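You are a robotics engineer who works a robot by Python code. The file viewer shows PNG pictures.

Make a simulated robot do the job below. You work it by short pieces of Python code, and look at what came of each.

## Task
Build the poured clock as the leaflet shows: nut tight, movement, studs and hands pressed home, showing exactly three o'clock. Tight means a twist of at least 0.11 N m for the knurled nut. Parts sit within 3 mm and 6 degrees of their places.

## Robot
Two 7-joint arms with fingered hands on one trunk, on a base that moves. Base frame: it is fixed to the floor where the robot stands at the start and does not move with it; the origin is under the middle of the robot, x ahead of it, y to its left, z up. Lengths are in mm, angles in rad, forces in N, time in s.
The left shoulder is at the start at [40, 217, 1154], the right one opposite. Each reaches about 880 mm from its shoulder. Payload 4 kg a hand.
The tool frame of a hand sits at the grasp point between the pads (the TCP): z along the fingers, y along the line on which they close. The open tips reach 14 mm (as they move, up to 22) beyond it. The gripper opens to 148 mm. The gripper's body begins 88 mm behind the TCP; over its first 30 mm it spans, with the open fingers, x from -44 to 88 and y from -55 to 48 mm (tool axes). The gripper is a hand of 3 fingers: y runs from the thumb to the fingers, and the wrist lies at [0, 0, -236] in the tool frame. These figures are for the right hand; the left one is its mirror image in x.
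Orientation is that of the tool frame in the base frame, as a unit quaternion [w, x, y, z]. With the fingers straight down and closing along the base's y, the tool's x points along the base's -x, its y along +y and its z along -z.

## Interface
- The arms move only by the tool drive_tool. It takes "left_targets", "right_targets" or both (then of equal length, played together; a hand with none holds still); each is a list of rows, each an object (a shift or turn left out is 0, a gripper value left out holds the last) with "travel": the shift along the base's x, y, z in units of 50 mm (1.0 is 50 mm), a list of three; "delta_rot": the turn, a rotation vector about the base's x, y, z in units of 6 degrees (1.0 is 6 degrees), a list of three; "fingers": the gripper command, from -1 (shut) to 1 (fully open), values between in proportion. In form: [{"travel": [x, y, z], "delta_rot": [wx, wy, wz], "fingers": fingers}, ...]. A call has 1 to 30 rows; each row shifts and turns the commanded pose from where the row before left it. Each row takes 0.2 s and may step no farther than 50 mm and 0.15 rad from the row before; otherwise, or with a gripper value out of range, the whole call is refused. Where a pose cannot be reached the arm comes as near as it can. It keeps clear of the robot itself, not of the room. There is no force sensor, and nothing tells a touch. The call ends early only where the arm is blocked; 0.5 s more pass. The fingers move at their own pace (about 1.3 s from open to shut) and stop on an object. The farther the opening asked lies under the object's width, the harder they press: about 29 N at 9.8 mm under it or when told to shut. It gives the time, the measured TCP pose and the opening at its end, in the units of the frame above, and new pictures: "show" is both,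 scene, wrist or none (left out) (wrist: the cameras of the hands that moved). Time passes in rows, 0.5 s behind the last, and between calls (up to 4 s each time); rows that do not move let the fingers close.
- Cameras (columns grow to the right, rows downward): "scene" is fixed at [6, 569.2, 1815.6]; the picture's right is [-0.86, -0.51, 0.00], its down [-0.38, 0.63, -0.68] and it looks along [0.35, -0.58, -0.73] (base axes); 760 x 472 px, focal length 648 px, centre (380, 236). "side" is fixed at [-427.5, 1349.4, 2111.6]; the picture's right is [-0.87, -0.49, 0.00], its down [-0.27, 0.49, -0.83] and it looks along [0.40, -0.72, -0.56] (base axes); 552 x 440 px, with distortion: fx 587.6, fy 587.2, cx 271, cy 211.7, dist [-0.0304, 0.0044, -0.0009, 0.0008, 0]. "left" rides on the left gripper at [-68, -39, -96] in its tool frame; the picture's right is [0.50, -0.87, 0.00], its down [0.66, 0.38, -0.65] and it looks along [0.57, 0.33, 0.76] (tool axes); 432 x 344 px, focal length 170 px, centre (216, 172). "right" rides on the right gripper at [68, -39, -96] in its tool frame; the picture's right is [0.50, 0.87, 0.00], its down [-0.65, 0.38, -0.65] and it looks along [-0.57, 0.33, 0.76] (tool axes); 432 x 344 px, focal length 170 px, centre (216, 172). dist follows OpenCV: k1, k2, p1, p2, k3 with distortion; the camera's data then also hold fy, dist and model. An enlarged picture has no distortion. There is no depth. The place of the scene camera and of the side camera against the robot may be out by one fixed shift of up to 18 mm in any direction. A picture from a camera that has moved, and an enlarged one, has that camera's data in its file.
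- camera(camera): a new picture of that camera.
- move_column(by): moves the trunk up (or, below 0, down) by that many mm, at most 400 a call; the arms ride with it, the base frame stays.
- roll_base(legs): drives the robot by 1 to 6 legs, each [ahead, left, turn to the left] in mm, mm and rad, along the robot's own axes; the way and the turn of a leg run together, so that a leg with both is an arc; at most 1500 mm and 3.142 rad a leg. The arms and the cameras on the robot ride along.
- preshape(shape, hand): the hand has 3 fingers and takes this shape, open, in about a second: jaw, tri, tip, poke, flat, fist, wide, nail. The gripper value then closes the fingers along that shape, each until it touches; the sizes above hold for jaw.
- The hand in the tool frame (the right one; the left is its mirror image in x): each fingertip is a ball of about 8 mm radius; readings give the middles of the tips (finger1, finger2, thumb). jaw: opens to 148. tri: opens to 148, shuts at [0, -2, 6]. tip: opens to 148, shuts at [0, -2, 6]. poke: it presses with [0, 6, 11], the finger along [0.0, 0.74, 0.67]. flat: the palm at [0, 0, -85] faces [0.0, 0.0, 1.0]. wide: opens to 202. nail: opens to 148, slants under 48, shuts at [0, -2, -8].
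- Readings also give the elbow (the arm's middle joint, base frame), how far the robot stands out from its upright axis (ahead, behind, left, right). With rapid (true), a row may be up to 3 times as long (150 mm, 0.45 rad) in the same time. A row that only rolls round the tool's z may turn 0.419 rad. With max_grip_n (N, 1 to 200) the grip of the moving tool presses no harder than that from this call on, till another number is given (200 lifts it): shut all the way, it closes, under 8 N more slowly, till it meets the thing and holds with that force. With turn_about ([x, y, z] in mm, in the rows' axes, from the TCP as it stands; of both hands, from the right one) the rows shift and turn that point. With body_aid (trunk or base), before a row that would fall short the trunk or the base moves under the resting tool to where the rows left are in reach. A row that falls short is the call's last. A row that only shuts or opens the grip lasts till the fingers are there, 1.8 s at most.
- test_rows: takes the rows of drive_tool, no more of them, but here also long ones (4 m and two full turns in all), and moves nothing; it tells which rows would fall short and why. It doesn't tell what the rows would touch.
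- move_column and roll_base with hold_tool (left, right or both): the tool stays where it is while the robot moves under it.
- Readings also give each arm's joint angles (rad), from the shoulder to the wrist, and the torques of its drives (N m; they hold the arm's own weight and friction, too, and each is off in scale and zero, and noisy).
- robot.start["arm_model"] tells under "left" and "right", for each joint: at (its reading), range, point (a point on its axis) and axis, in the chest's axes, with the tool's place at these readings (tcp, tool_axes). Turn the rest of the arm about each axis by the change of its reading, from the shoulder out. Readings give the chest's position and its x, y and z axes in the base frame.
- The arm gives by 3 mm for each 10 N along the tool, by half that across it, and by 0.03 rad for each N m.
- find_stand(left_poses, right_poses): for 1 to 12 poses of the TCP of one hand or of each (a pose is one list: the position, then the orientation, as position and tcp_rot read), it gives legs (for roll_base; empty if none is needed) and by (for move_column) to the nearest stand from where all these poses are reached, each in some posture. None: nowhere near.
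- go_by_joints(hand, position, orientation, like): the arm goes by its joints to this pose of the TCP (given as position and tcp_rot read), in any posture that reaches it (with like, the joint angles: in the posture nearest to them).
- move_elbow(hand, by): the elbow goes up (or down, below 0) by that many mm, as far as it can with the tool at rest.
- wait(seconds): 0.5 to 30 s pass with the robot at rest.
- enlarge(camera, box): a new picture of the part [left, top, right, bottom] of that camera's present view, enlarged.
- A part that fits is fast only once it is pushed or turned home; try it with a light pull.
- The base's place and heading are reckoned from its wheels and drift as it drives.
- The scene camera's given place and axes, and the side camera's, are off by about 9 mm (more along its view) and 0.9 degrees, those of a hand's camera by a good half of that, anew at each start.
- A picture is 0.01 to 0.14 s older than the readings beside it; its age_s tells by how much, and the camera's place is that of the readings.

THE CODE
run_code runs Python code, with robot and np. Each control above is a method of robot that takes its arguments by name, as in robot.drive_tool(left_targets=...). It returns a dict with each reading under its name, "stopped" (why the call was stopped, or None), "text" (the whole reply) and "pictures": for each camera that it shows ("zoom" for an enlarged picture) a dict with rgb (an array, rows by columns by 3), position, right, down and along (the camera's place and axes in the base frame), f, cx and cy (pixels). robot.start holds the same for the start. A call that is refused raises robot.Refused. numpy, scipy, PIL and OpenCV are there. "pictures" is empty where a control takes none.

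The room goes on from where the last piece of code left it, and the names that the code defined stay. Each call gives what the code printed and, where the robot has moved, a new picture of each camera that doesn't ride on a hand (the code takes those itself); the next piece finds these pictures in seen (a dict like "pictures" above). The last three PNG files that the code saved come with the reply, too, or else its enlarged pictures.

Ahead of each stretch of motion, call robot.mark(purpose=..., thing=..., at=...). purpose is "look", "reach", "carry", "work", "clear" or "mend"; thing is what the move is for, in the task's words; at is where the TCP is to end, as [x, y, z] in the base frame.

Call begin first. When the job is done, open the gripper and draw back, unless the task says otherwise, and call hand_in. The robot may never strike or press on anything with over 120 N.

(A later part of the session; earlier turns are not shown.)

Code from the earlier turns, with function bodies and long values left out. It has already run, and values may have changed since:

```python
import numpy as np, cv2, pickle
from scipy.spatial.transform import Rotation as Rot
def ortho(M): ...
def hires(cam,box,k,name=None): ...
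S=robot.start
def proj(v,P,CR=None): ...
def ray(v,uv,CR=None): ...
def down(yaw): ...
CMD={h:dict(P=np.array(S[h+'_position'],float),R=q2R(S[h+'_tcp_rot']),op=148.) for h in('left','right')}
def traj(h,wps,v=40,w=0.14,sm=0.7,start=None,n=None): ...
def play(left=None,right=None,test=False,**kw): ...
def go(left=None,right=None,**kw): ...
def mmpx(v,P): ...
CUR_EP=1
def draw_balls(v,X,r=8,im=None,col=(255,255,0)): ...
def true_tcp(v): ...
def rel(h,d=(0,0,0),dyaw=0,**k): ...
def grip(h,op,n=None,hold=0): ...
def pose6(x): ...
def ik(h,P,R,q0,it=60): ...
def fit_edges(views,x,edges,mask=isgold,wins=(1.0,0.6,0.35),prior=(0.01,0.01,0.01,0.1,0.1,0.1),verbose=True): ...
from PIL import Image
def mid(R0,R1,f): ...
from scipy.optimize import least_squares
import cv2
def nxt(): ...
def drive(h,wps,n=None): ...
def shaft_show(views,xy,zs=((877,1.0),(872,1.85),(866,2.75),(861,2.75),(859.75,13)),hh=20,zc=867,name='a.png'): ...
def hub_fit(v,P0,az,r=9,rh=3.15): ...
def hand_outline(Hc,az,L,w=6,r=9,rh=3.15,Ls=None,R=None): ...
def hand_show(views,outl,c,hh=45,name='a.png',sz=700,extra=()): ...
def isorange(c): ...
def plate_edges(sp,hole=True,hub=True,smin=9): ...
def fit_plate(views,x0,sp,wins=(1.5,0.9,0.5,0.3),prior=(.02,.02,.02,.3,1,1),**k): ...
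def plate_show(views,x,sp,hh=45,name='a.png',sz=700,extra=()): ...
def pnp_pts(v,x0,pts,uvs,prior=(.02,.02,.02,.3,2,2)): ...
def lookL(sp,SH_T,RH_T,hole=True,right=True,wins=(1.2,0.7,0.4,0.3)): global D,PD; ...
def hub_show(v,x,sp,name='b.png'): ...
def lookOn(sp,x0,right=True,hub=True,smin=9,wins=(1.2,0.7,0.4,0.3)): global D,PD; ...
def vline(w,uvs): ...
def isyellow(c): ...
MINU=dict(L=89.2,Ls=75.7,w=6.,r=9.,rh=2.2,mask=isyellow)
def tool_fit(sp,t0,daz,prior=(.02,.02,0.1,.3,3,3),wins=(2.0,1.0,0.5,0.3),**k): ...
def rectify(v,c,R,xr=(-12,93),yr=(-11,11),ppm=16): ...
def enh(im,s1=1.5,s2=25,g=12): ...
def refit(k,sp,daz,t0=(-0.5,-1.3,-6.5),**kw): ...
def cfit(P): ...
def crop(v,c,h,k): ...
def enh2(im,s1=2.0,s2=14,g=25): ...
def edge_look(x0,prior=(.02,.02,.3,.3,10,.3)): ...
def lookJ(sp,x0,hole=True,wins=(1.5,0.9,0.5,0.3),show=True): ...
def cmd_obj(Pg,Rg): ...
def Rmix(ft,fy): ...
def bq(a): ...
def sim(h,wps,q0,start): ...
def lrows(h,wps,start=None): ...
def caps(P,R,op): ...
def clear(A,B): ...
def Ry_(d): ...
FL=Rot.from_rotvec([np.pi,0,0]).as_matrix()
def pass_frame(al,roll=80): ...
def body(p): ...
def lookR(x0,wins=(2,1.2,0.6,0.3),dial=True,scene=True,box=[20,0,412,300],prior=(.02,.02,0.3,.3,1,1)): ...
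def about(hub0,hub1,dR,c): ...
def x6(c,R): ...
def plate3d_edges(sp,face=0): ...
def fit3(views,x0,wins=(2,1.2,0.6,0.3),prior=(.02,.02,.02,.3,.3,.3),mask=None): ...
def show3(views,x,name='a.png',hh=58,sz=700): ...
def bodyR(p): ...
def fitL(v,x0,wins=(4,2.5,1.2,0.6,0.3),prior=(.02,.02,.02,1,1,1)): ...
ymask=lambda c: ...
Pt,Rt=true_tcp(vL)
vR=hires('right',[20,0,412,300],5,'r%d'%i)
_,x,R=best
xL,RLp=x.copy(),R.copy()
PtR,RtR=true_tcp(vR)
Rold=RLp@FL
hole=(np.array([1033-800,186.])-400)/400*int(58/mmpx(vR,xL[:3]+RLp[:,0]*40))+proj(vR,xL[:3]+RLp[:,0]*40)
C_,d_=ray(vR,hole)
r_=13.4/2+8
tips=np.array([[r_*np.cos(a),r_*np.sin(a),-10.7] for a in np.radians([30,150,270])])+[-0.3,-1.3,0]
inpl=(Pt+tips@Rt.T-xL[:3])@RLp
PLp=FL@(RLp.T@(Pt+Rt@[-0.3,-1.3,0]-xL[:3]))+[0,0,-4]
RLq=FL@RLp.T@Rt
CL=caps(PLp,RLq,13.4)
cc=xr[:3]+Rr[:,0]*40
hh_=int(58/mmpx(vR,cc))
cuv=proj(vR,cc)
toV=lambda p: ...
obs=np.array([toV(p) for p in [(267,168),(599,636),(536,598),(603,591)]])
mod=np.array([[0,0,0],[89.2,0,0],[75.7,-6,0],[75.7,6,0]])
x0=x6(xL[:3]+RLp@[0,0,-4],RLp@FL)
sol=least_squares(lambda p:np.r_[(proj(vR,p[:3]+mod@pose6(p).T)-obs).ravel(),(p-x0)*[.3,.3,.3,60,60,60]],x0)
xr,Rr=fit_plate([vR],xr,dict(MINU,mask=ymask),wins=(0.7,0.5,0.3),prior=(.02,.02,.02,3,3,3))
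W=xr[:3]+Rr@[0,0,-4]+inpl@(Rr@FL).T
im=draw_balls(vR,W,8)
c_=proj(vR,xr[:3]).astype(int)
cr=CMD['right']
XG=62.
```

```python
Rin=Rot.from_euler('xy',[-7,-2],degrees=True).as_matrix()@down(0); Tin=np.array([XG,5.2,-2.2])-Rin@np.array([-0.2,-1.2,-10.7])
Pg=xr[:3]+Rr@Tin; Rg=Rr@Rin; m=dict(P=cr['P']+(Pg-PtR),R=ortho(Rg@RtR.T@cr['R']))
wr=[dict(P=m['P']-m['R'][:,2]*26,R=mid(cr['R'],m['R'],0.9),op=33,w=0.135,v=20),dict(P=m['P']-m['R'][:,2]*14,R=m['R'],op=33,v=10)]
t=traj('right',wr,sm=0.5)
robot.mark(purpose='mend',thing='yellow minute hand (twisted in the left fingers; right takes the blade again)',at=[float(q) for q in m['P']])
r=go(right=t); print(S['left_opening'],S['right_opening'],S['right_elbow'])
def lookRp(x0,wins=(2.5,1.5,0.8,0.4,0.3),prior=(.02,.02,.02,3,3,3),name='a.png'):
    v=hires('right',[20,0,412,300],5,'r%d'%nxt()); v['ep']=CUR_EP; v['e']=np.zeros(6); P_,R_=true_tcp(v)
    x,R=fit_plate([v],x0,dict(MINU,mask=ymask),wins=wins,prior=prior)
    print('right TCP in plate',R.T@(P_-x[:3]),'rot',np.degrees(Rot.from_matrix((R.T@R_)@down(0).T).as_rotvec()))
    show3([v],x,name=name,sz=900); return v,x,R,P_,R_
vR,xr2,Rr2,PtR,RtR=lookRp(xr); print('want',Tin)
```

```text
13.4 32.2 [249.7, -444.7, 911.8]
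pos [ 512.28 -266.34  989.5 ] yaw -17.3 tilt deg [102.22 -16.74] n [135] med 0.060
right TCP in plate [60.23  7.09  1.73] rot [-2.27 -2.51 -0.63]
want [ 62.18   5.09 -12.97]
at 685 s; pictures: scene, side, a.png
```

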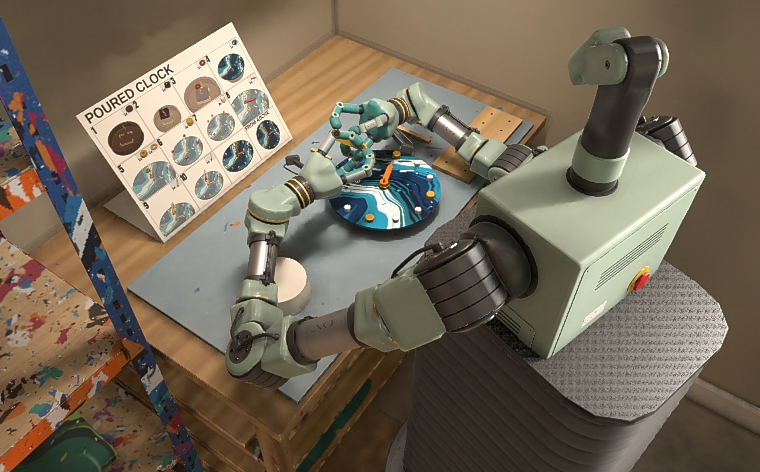

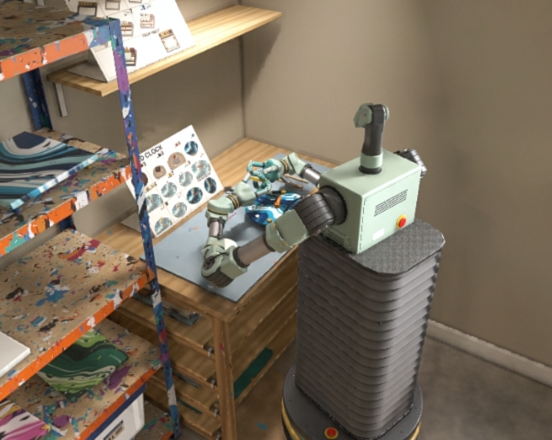

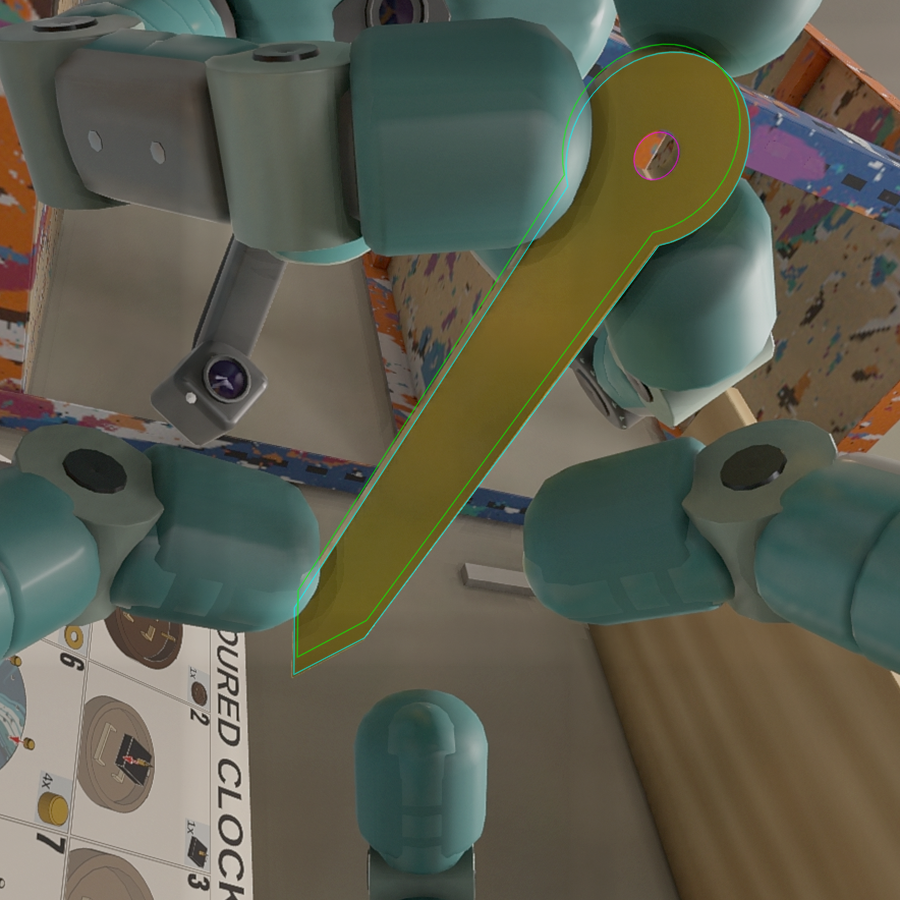

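```python
Rin=Rr2.T@RtR; Tin=np.array([XG,5.0,-2.2])-Rin@np.array([-0.2,-1.2,-10.7]); d=xr2[:3]+Rr2@Tin-PtR; print(Tin,d)
zr=CMD['right']['R'][:,2]; dl=d-zr*(d@zr)
drive('right',[rel('right',dl*0.8+zr*(d@zr)*0.3,op=33),rel('right',dl+zr*(d@zr)*0.72,op=33),rel('right',d,op=33)]); print(S['left_opening'])
vR,xr2,Rr2,PtR,RtR=lookRp(xr2); print('want',Tin)
print([np.round(Rr2.T@(PtR+RtR@(np.array(tp)+[-0.2,-1.2,-2.2])-xr2[:3]),1) for tp in S['right_fingertips']])
```

```text
[ 62.28   5.78 -12.94] [ 4.18 14.14  1.9 ]
13.4
pos [ 512.61 -267.86  989.99] yaw -17.0 tilt deg [102.27 -16.34] n [140] med 0.055
right TCP in plate [ 61.91   5.53 -13.46] rot [-2.14 -2.65 -0.85]
want [ 62.28   5.78 -12.94]
[array([41.1, 16.5, -4.3]), array([82.7, 16.7, -3. ]), array([ 61.6, -18.8,  -2.8])]
at 686 s; pictures: scene, side, a.png
```

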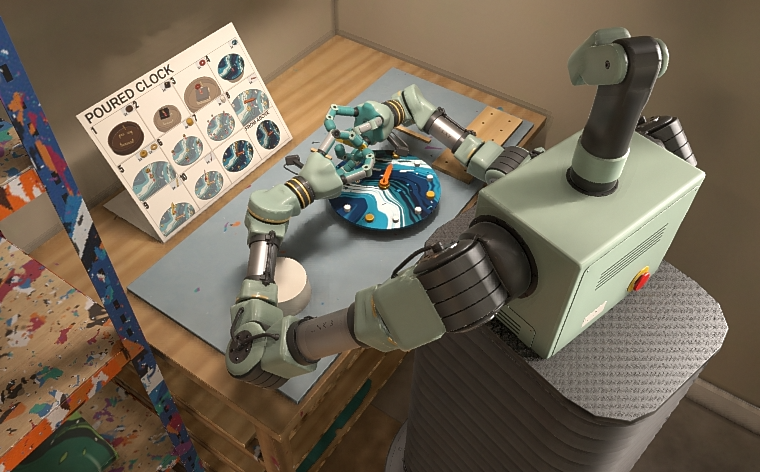

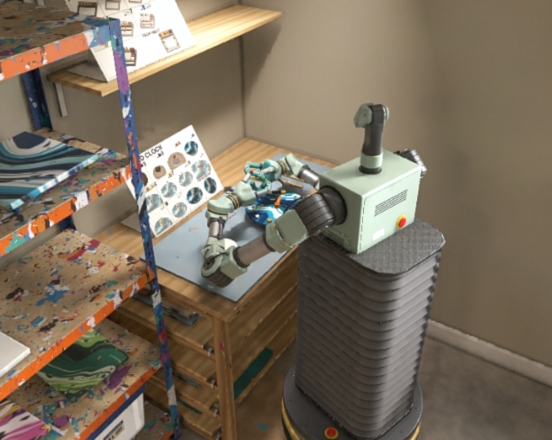

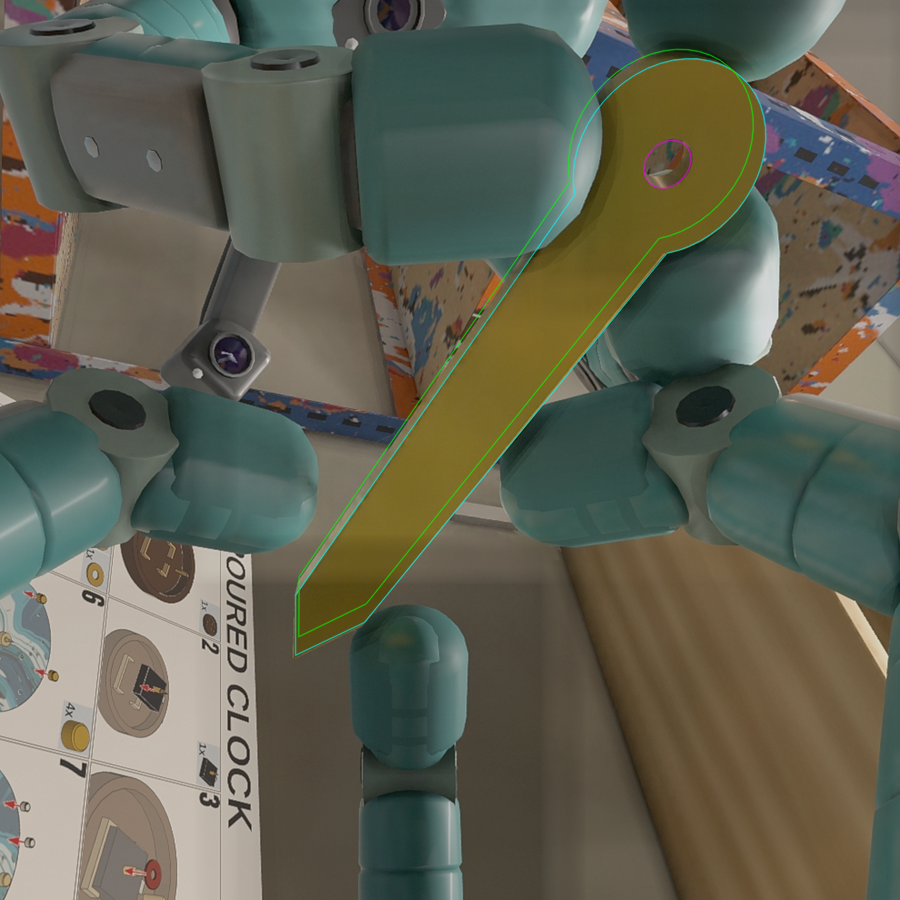

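```python
zr=CMD['right']['R'][:,2]
drive('right',[rel('right',-zr*1.8,op=33)])
grip('right',0,n=4); print(S['left_opening'],S['right_opening'],S['right_fingertips'])
vR,xr2,Rr2,PtR,RtR=lookRp(xr2,wins=(4,2.5,1.5,0.8,0.4,0.3),prior=(.05,.05,.05,2,2,2))
print([np.round(Rr2.T@(PtR+RtR@(np.array(tp)+[-0.2,-1.2,-2.2])-xr2[:3]),1) for tp in S['right_fingertips']])
vL=hires('left',[20,0,412,270],5,'l%d'%nxt()); vL['ep']=CUR_EP; vL['e']=np.zeros(6)
Image.fromarray(cv2.resize(vL['rgb'],None,fx=0.6,fy=0.6,interpolation=cv2.INTER_AREA)).save('b.png')
```

```text
11.9 13.6 [[12.0, 7.1, -8.5], [-7.0, 5.3, -8.3], [0.0, -19.9, -7.7]]
pos [ 511.08 -266.76  990.68] yaw -13.8 tilt deg [103.63 -10.23] n [127] med 0.056
right TCP in plate [62.27  7.92 -8.15] rot [-2.21 -6.19  0.25]
[array([49.4, 14.1,  1. ]), array([68.3, 12.5,  2.9]), array([ 61.5, -12.8,   2.5])]
at 688 s; pictures: scene, side, a.png, b.png
```

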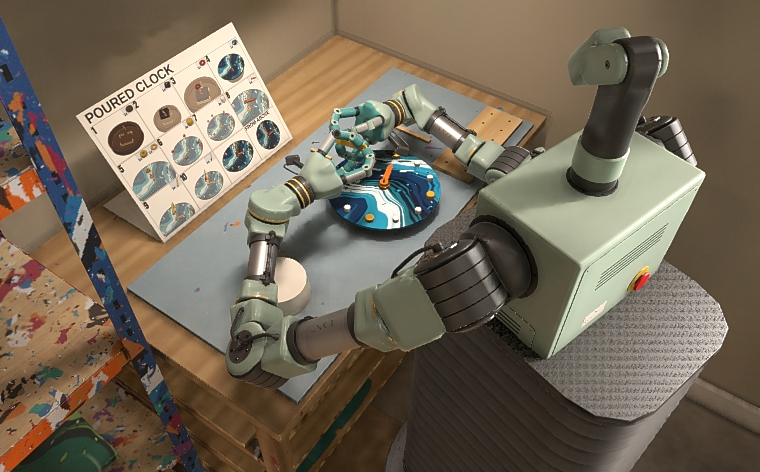

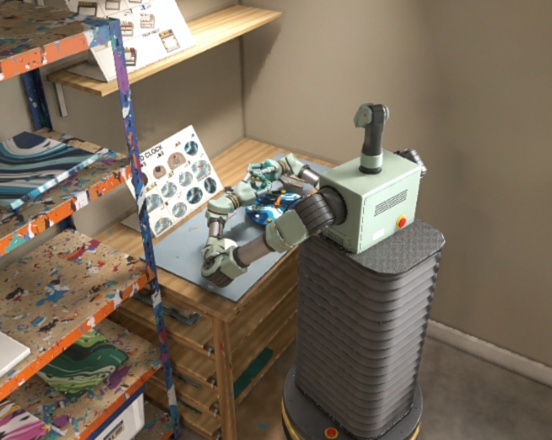

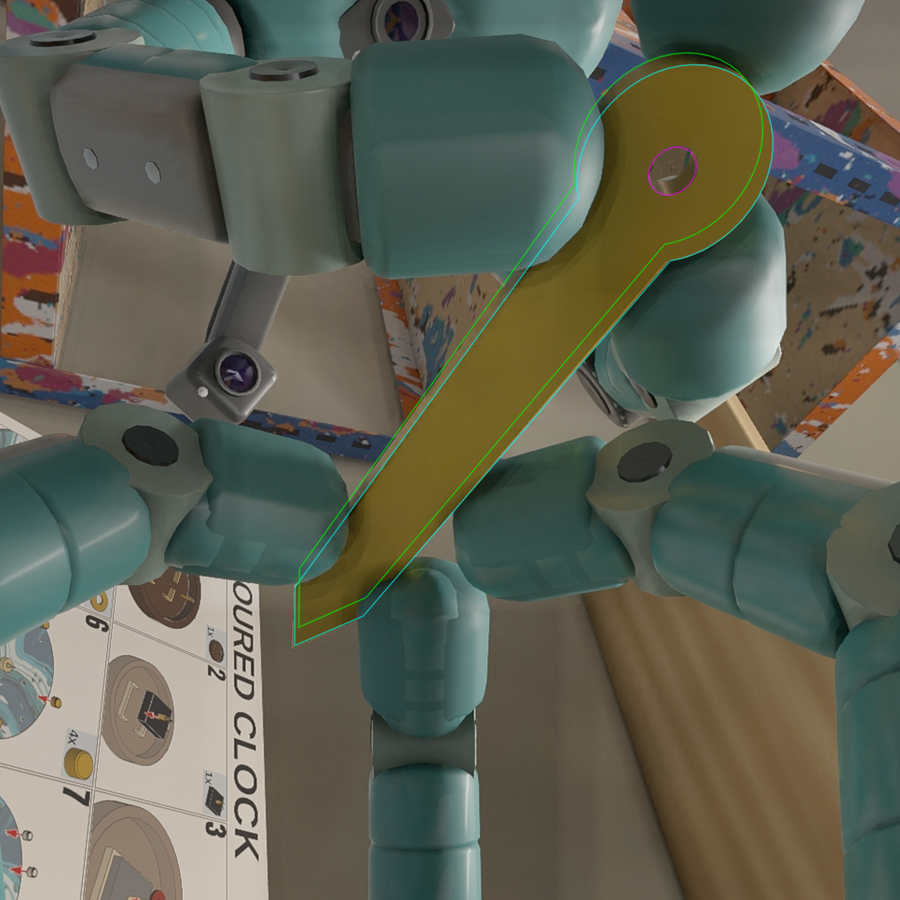

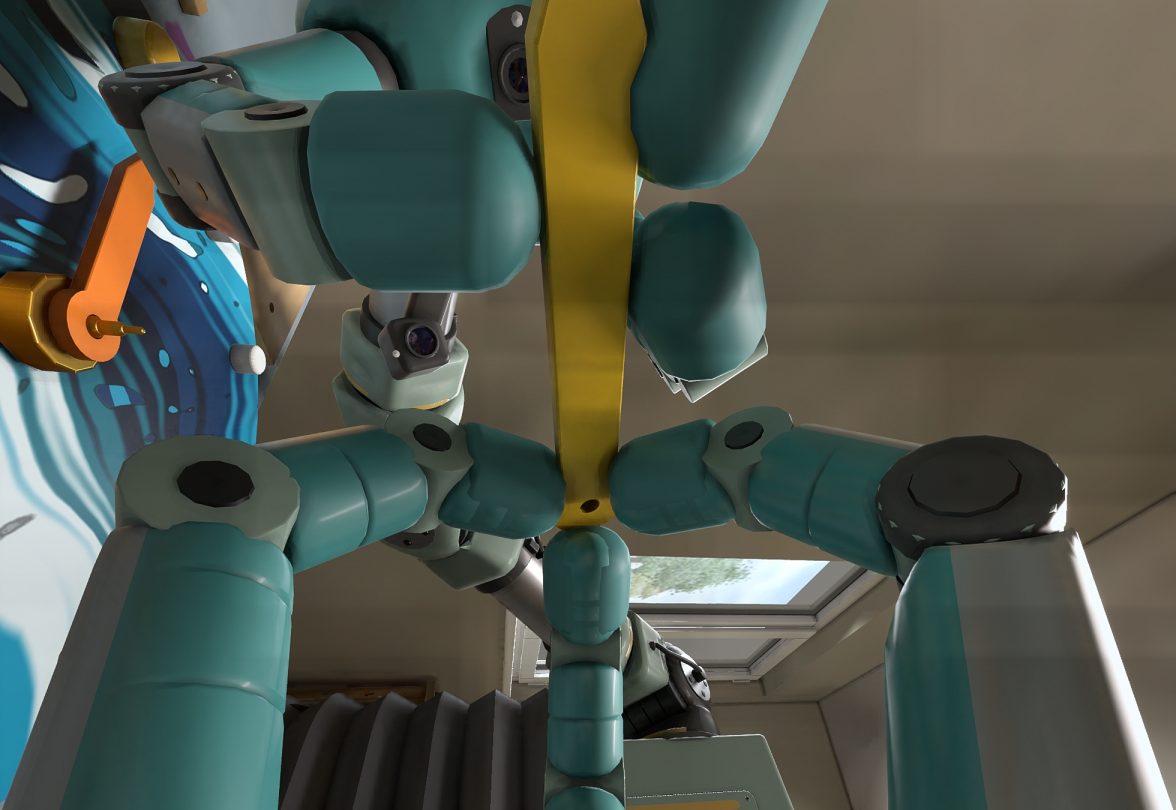

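```python
grip('left',25); print(S['left_opening'],S['right_opening'],S['right_fingertips'])
vR,xr2,Rr2,PtR,RtR=lookRp(xr2,wins=(4,2.5,1.5,0.8,0.4,0.3),prior=(.05,.05,.05,2,2,2))
print([np.round(Rr2.T@(PtR+RtR@(np.array(tp)+[-0.2,-1.2,-2.2])-xr2[:3]),1) for tp in S['right_fingertips']])
vL=hires('left',[20,0,412,270],5,'l%d'%nxt()); vL['ep']=CUR_EP; vL['e']=np.zeros(6)
Image.fromarray(cv2.resize(vL['rgb'],None,fx=0.6,fy=0.6,interpolation=cv2.INTER_AREA)).save('b.png')
```

```text
24.0 10.0 [[8.2, 5.3, -9.0], [-6.0, 3.8, -9.0], [-0.1, -16.9, -7.6]]
pos [ 511.12 -262.77  989.72] yaw -19.8 tilt deg [127.67 -26.11] n [122] med 0.076
right TCP in plate [62.47  3.6  -9.4 ] rot [-28.97  -4.46  -0.94]
[array([53.9, 12.6, -2.2]), array([68. , 11.3, -0.4]), array([61.5, -7.5,  7.9])]
at 689 s; pictures: scene, side, a.png, b.png
```

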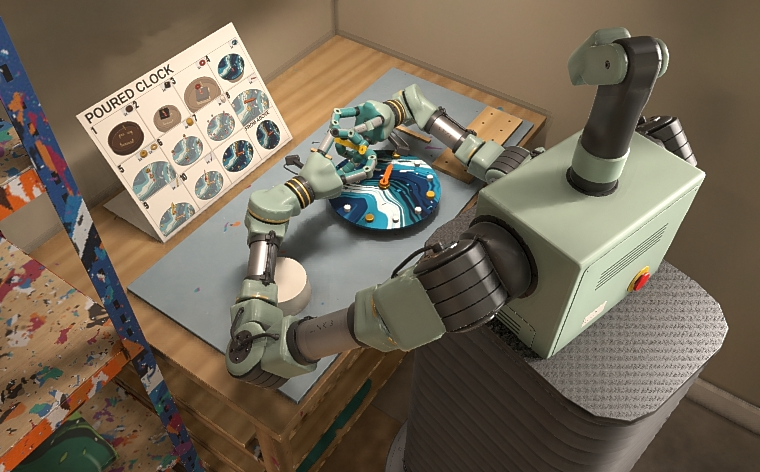

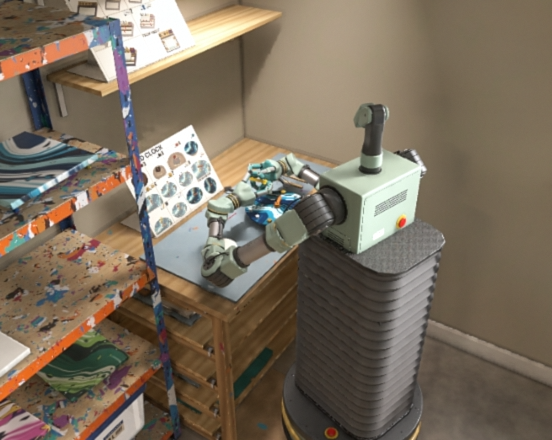

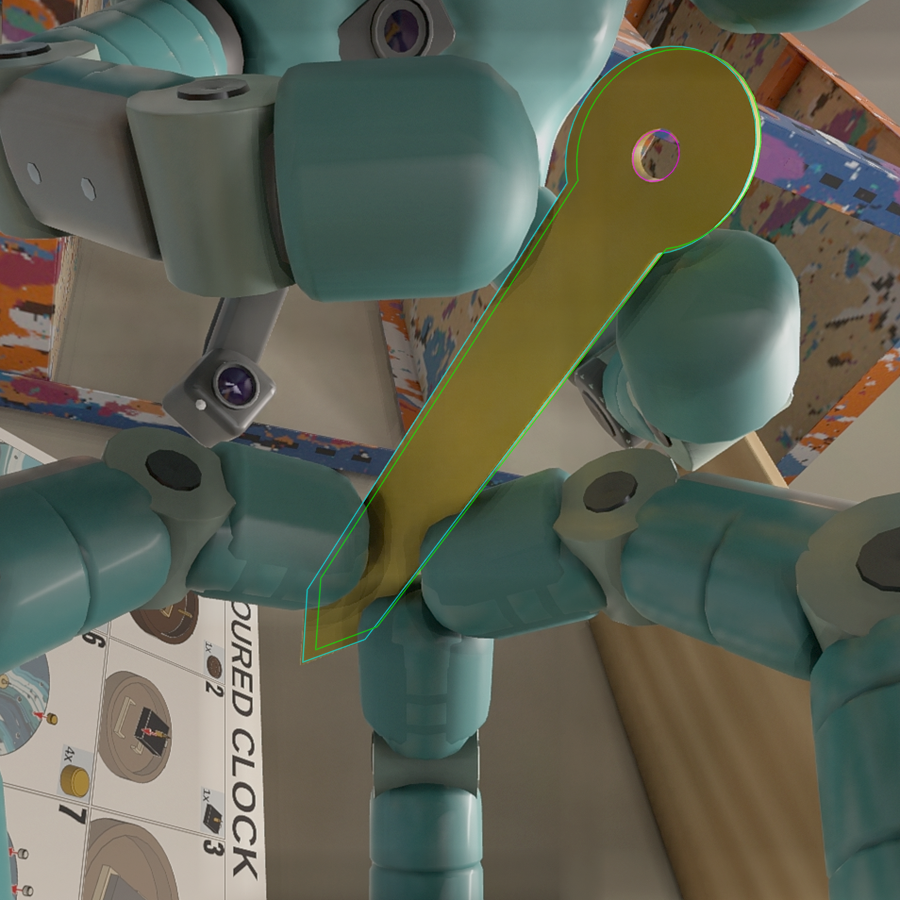

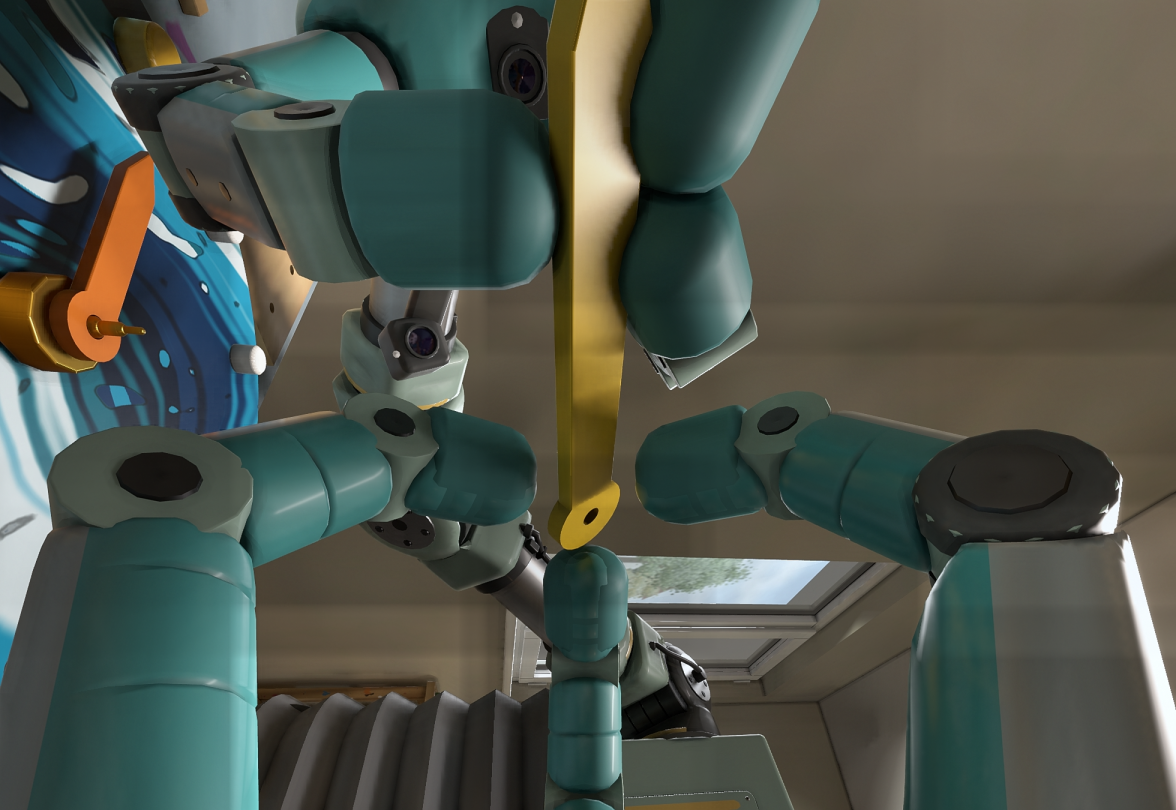

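```python
Pt,Rt=true_tcp(vL); Rf=Rr2@FL; x0=x6(xr2[:3]+Rr2@[0,0,-4],Rf)
obs=np.array([(591,516),(575,50),(575,200),(628,330)],float)/0.6
C_,d_=ray(vL,obs[0]); x0[:3]=C_+d_*((x0[:3]+[1,3,-1]-C_)@d_)
x,R=fit_plate([vL],x0,dict(MINU,mask=ymask),wins=(1.5,0.9,0.5,0.3),prior=(.02,.02,.02,3,3,3))
print('hub in left tool',Rt.T@(x[:3]-Pt),Rot.from_matrix(down(30)@Rt.T@R).as_euler('xyz',degrees=True),'views differ',xr2[:3]+Rr2@[0,0,-4]-x[:3],np.degrees(Rot.from_matrix(R.T@Rf).as_rotvec()))
show3([vL],x,sz=900); hub_show(vL,x,MINU)
```

```text
pos [ 513.22 -254.77  991.71] yaw -4.5 tilt deg [-48.2  11.4] n [128] med 0.075
hub in left tool [ 0.39 -1.08 -8.03] [45.24 -9.71 -1.25] views differ [-1.48 -5.01  0.6 ] [-0.35 -1.3   0.55]
at 689 s; pictures: a.png, b.png
```

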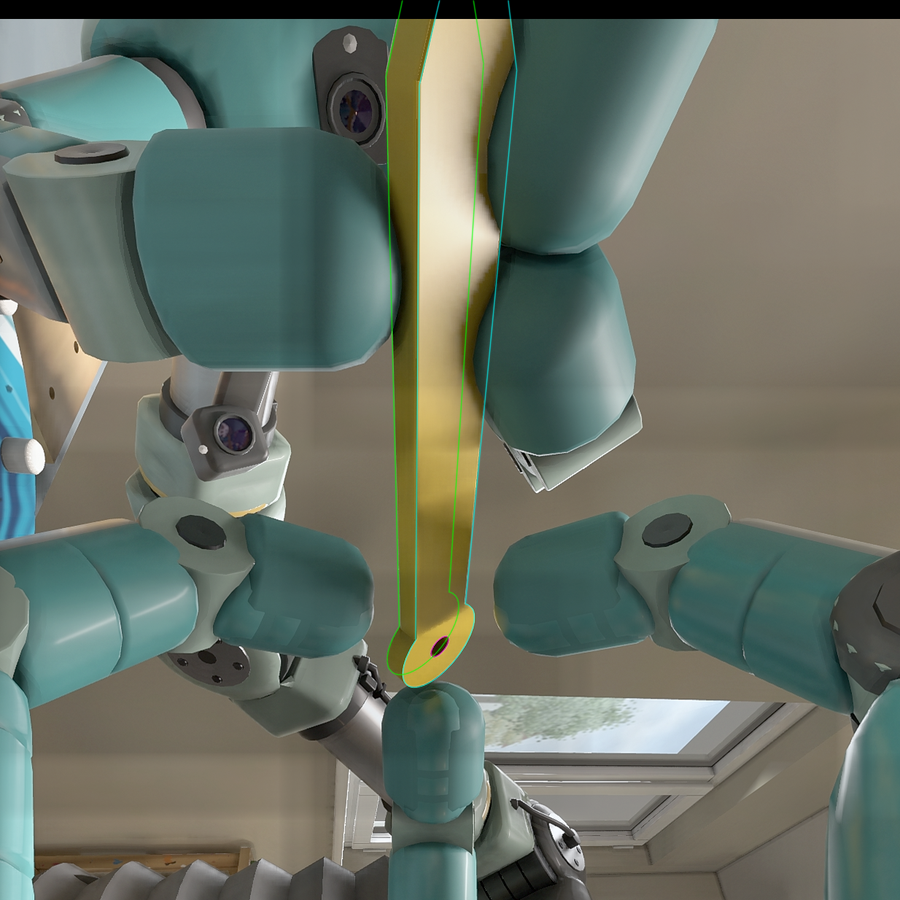

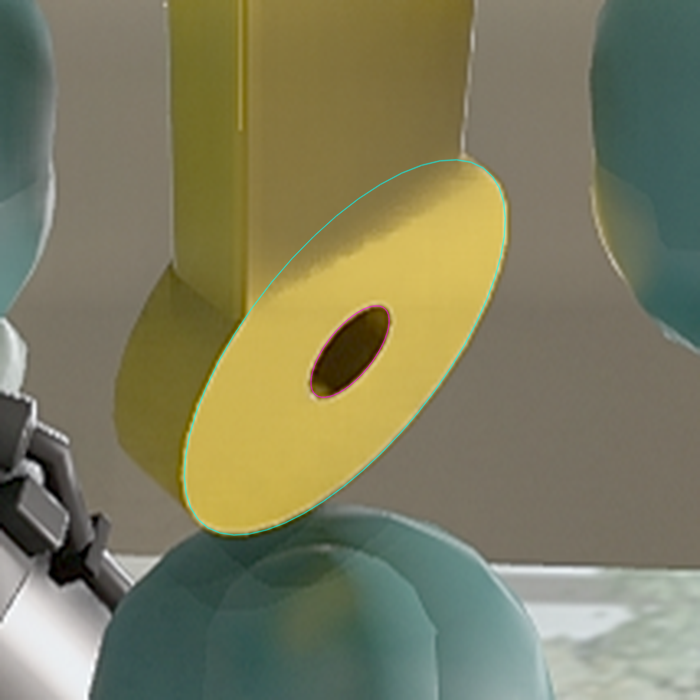

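```python
cl=CMD['left']; TGL=np.array([-0.8,-1.6,-10.9])
# right hand in the new-top plate frame (from the right camera's fit)
PRp=FL@(Rr2.T@(PtR+RtR@[-0.2,-1.2,0]-xr2[:3])-[0,0,-4]); RRq=FL@Rr2.T@RtR; CR=caps(PRp,RRq,8)
CRb=(np.r_[CR[0],PRp+np.array([[0,0,-110],[68,-39,-96]])@RRq.T],np.r_[CR[1],[58,25]])
pl=(np.array([[s_,y_,-2] for s_ in range(8,88,4) for y_ in (-4,4)]+[[7*np.cos(a),7*np.sin(a),-2] for a in np.arange(0,6.3,0.3)],float),None); pl=(pl[0],np.full(len(pl[0]),2.4))
def planL(ro,dz,back=5):
    Rg=R@Rot.from_euler('xy',[ro,0],degrees=True).as_matrix()@down(30+dz); Pg=x[:3]-Rg@TGL
    def cm(Pa,Ra): return dict(P=cl['P']+(Pa-Pt),R=ortho(Ra@Rt.T@cl['R']))
    t0=Rt.T@(x[:3]-Pt); w=[]
    for f_,bk,op in [(0.25,back*0.7,27),(0.5,back,27),(0.75,back,27),(1.0,back*0.8,26)]:
        Ra=mid(Rt,Rg,f_); w.append(dict(cm(x[:3]-Ra@(t0+(TGL-t0)*f_+[0,0,bk]),Ra),op=op,w=0.125))
    t=traj('left',w,sm=0.5); out=[]
    for a in t+[dict(cm(Pg,Rg),op=26)]:
        Pa=Pt+(a['P']-cl['P']); Ra=a['R']@cl['R'].T@Rt; Pp=R.T@(Pa+Ra@[-0.3,-1.3,0]-x[:3]); Rp=R.T@Ra; A=caps(Pp,Rp,a['op'])
        Ab=(np.r_[A[0],Pp+np.array([[0,0,-110],[-68,-39,-96]])@Rp.T],np.r_[A[1],[58,25]])
        out.append((round(clear(Ab,CRb)),round(clear(A,pl),1)))
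    return t,out,Rg
for ro,dz in [(0,0),(0,-3),(-4,0)]:
    t,out,Rg=planL(ro,dz); print(ro,dz,len(t),np.round(Rg[:,2],2),[(a,float(b)) for a,b in out])
q=np.array(S['left_joint angles'])
for a in t: q,pts,e=ik('left',a['P'],a['R'],q)
print(np.round(q,2),np.round(pts[3]),np.round(pts[5])); print(play(left=t,test=True))
```

```text
0 0 8 [-0.18 -0.74 -0.65] [(12, 3.5), (12, 3.9), (11, 4.4), (10, 4.8), (8, 5.1), (5, 5.0), (3, 4.8), (2, 4.5), (-1, 3.5)]
0 -3 8 [-0.18 -0.74 -0.65] [(12, 3.5), (12, 3.8), (11, 4.2), (10, 4.5), (8, 4.7), (6, 4.7), (4, 4.6), (3, 4.5), (1, 3.4)]
-4 0 8 [-0.17 -0.78 -0.6 ] [(12, 3.5), (12, 3.9), (12, 4.4), (10, 4.7), (9, 5.0), (6, 4.8), (4, 4.5), (4, 4.3), (1, 3.4)]
[ 1.32  0.76 -1.31  1.92 -1.63  0.97 -0.  ] [ 498.  195. 1092.] [ 552.  -77. 1127.]
True
at 689 s; pictures: scene, side
```

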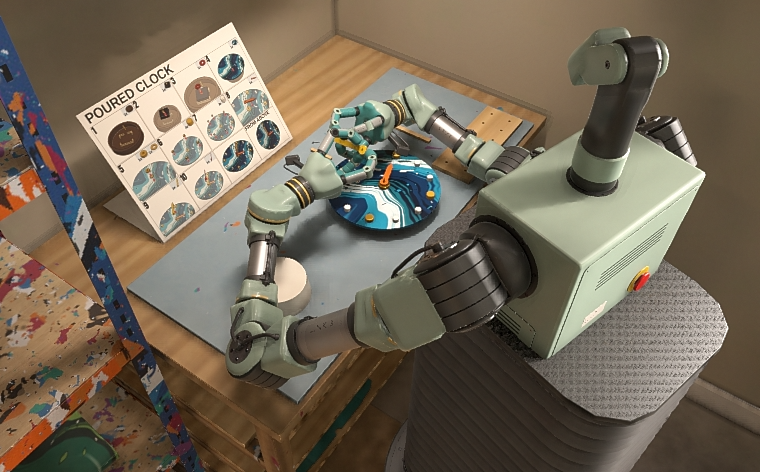

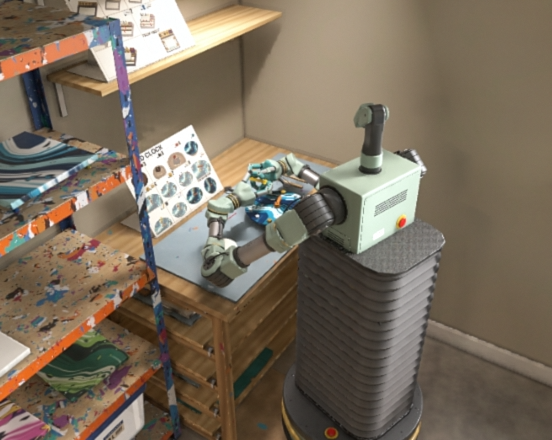

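```python
Rg=R@Rot.from_euler('xy',[-3,0],degrees=True).as_matrix()@down(30-6); Pg=x[:3]-Rg@TGL; want=R.T@Rg
def cm(Pa,Ra): return dict(P=cl['P']+(Pa-Pt),R=ortho(Ra@Rt.T@cl['R']))
A=caps(R.T@(Pg+Rg@[-0.3,-1.3,0]-x[:3]),want,24); print('final, left open',clear(A,CR))
A=caps(R.T@(Pg+Rg@[-0.3,-1.3,0]-x[:3]),want,15); print('left shut, right open',[round(clear(A,caps(PRp,RRq,o_)),1) for o_ in (16,20,24)])
t0=Rt.T@(x[:3]-Pt); w=[]
for f_,bk in [(0.04,7),(0.3,13),(0.65,13),(1.0,10)]:
    Ra=mid(Rt,Rg,f_); w.append(dict(cm(x[:3]-Ra@(t0+(TGL-t0)*f_+[0,0,bk]),Ra),op=25,w=0.125,v=9))
t=traj('left',w,sm=0.5); print(len(t))
robot.mark(purpose='mend',thing='yellow minute hand (left takes the hub again, deeper)',at=[float(q) for q in cm(Pg,Rg)['P']])
r=go(left=t); print(S['left_opening'],S['right_opening'],S['left_elbow'])
def lookLp(x0,wins=(3,2,1.2,0.6,0.3),prior=(.02,.02,.02,3,3,3)):
    v=hires('left',[20,0,412,270],5,'l%d'%nxt()); v['ep']=CUR_EP; v['e']=np.zeros(6); P_,R_=true_tcp(v)
    x,R=fit_plate([v],x0,dict(MINU,mask=ymask),wins=wins,prior=prior)
    print('hub in left tool',R_.T@(x[:3]-P_),'roll, pitch, yaw',Rot.from_matrix(down(30)@R_.T@R).as_euler('xyz',degrees=True))
    show3([v],x,sz=900); hub_show(v,x,MINU); return v,x,R,P_,R_
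vL,x,R,Pt,Rt=lookLp(x)
```

```text
final, left open 3.3252082912720127
left shut, right open [np.float64(0.9), np.float64(-0.9), np.float64(-2.5)]
8
24.5 10.1 [492.1, 206.4, 1087.7]
pos [ 512.43 -255.83  993.97] yaw -3.3 tilt deg [-49.08  10.92] n [123] med 0.025
hub in left tool [-0.22 -2.73 -2.09] roll, pitch, yaw [ 2.12 -0.79  6.88]
at 692 s; pictures: scene, side, a.png, b.png
```

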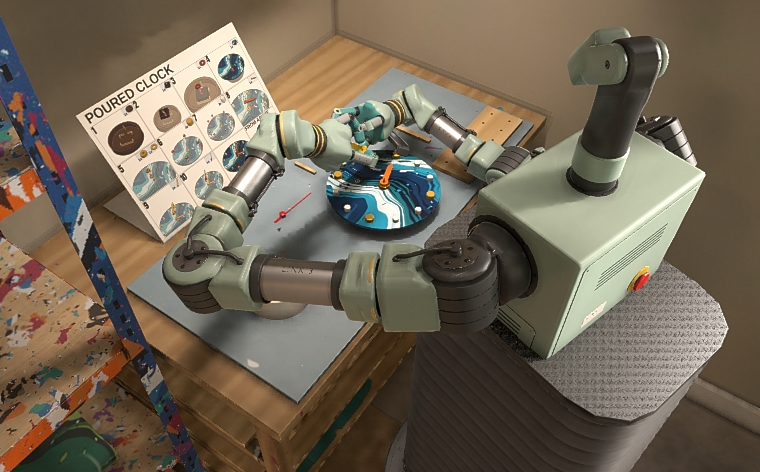

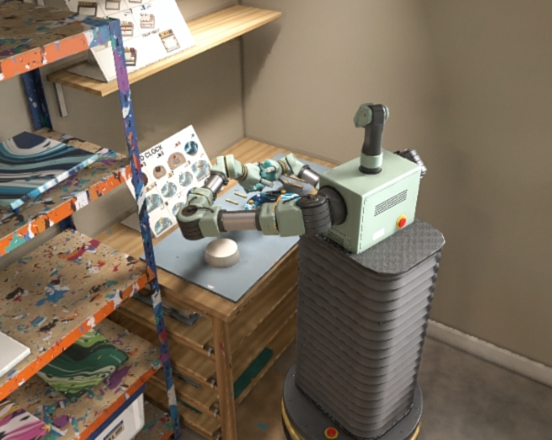

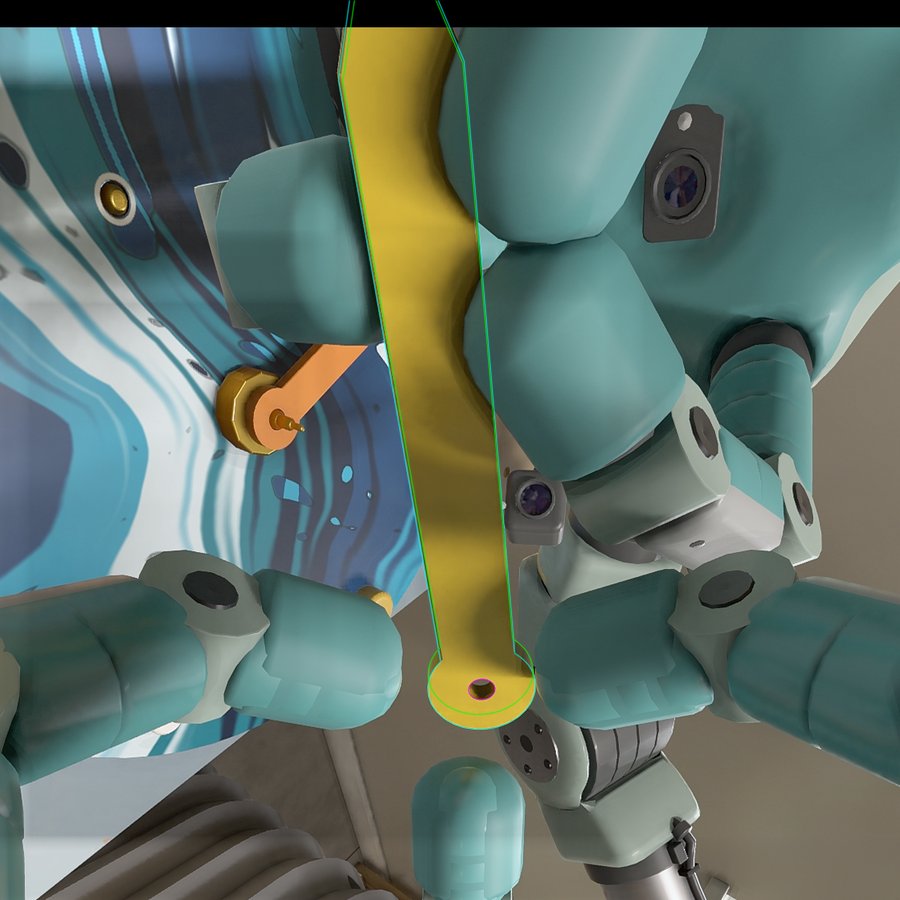

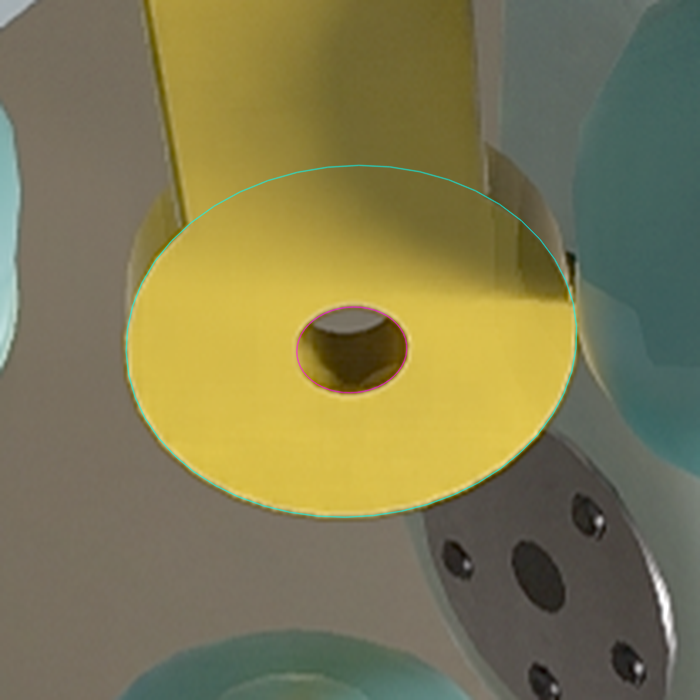

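```python
TGL=np.array([-0.8,-1.6,-10.5]); d=Rt@(Rt.T@(x[:3]-Pt)-TGL); zl=Rt[:,2]; dl=d-zl*(d@zl); print(d)
drive('left',[rel('left',dl*0.8+zl*(d@zl)*0.35,op=25),rel('left',dl+zl*(d@zl)*0.75,op=25),rel('left',d,op=25)]); print(S['left_opening'],S['right_opening'])
vL,x,R,Pt,Rt=lookLp(x)
```

```text
[-1.57 -7.28 -4.12]
24.5 10.1
pos [ 512.42 -254.85  992.82] yaw -3.3 tilt deg [-48.66  11.03] n [121] med 0.030
hub in left tool [ -0.35  -0.45 -10.36] roll, pitch, yaw [ 2.5  -0.74  6.92]
at 693 s; pictures: scene, side, a.png, b.png
```

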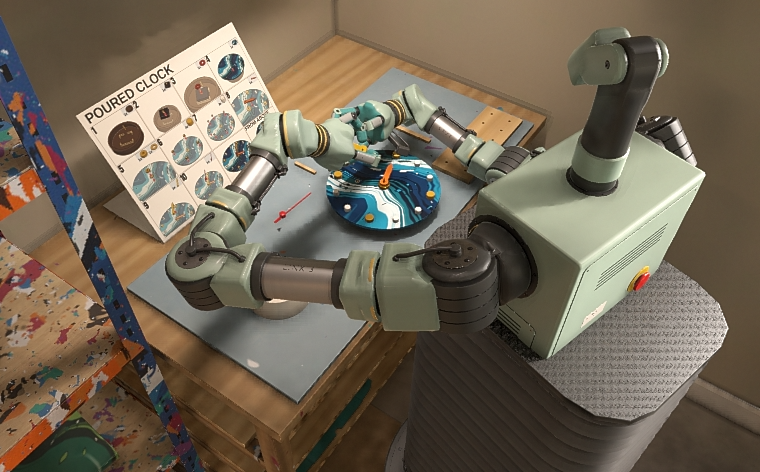

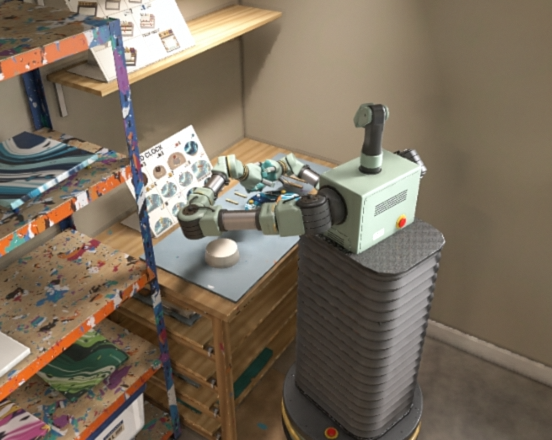

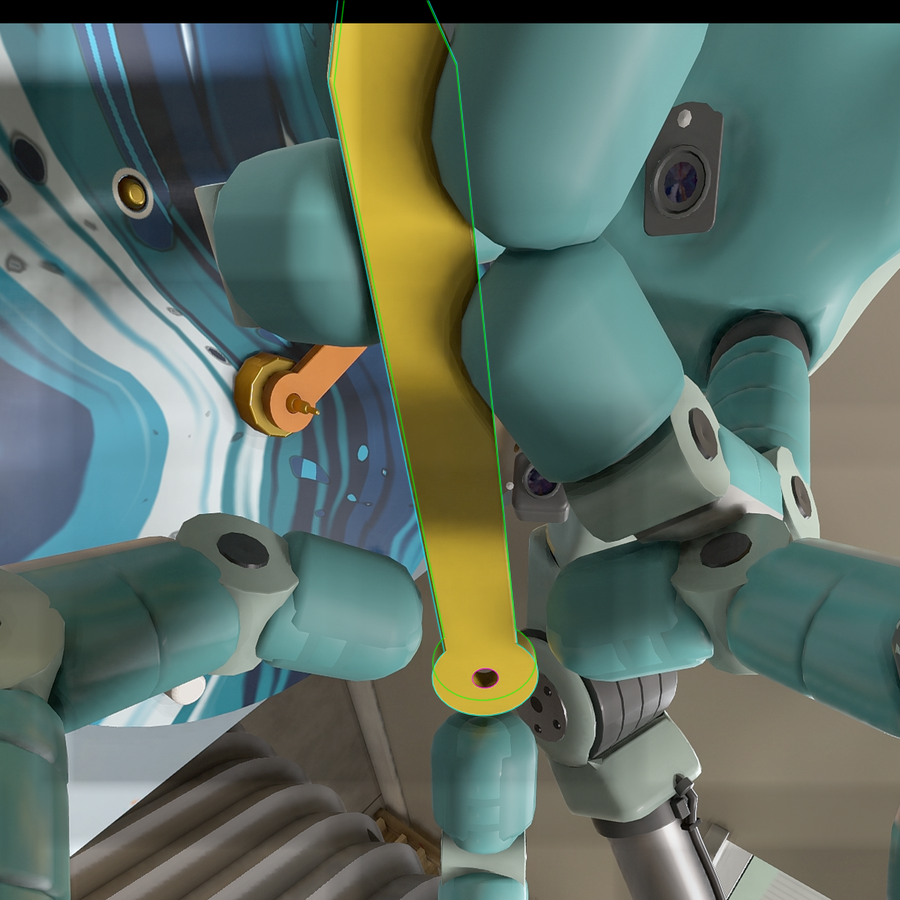

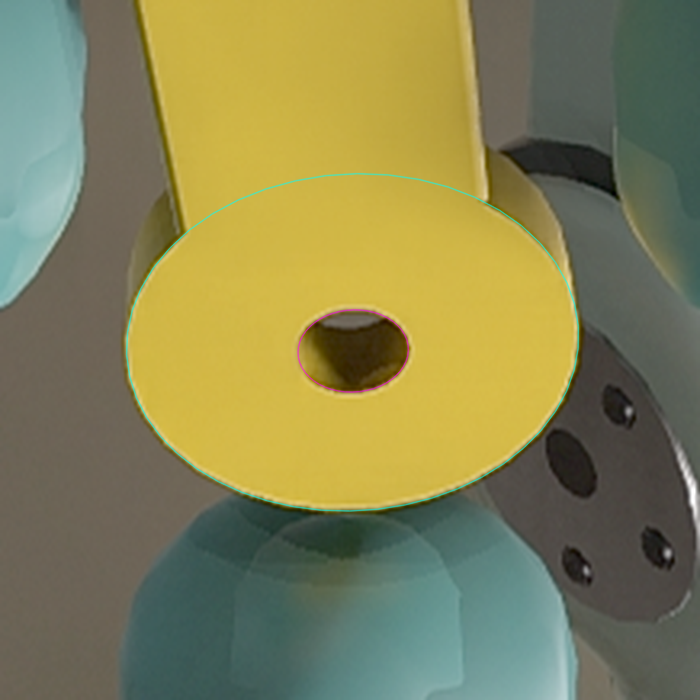

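```python
drive('left',[rel('left',Rt@np.array([0.4,0.7,0.6]),op=25)])
grip('left',0,n=5); print(S['left_opening'],S['left_fingertips'],S['right_opening'])
vL,x,R,Pt,Rt=lookLp(x)
vR,xr2,Rr2,PtR,RtR=lookRp(xr2,wins=(3,2,1.2,0.8,0.4,0.3),prior=(.05,.05,.05,2,2,2),name='c.png')
print([np.round(Rr2.T@(PtR+RtR@(np.array(tp)+[-0.2,-1.2,-2.2])-xr2[:3]),1) for tp in S['right_fingertips']])
```

```text
15.6 [[-13.6, 9.0, -8.0], [11.5, 7.6, -8.6], [-0.2, -15.8, -7.9]] 10.0
pos [ 511.84 -256.32  993.73] yaw -2.9 tilt deg [-47.74  10.36] n [98] med 0.025
hub in left tool [ -1.38  -1.5  -11.  ] roll, pitch, yaw [ 3.49 -1.29  7.16]
pos [ 511.23 -263.5   989.25] yaw -18.7 tilt deg [129.09 -24.56] n [99] med 0.063
right TCP in plate [62.54  3.54 -9.53] rot [-29.94  -5.24  -0.88]
[array([54. , 12.3, -0.8]), array([67.9, 11.4, -0.6]), array([61. , -8.3,  8.3])]
at 694 s; pictures: scene, side, a.png, b.png, c.png
```

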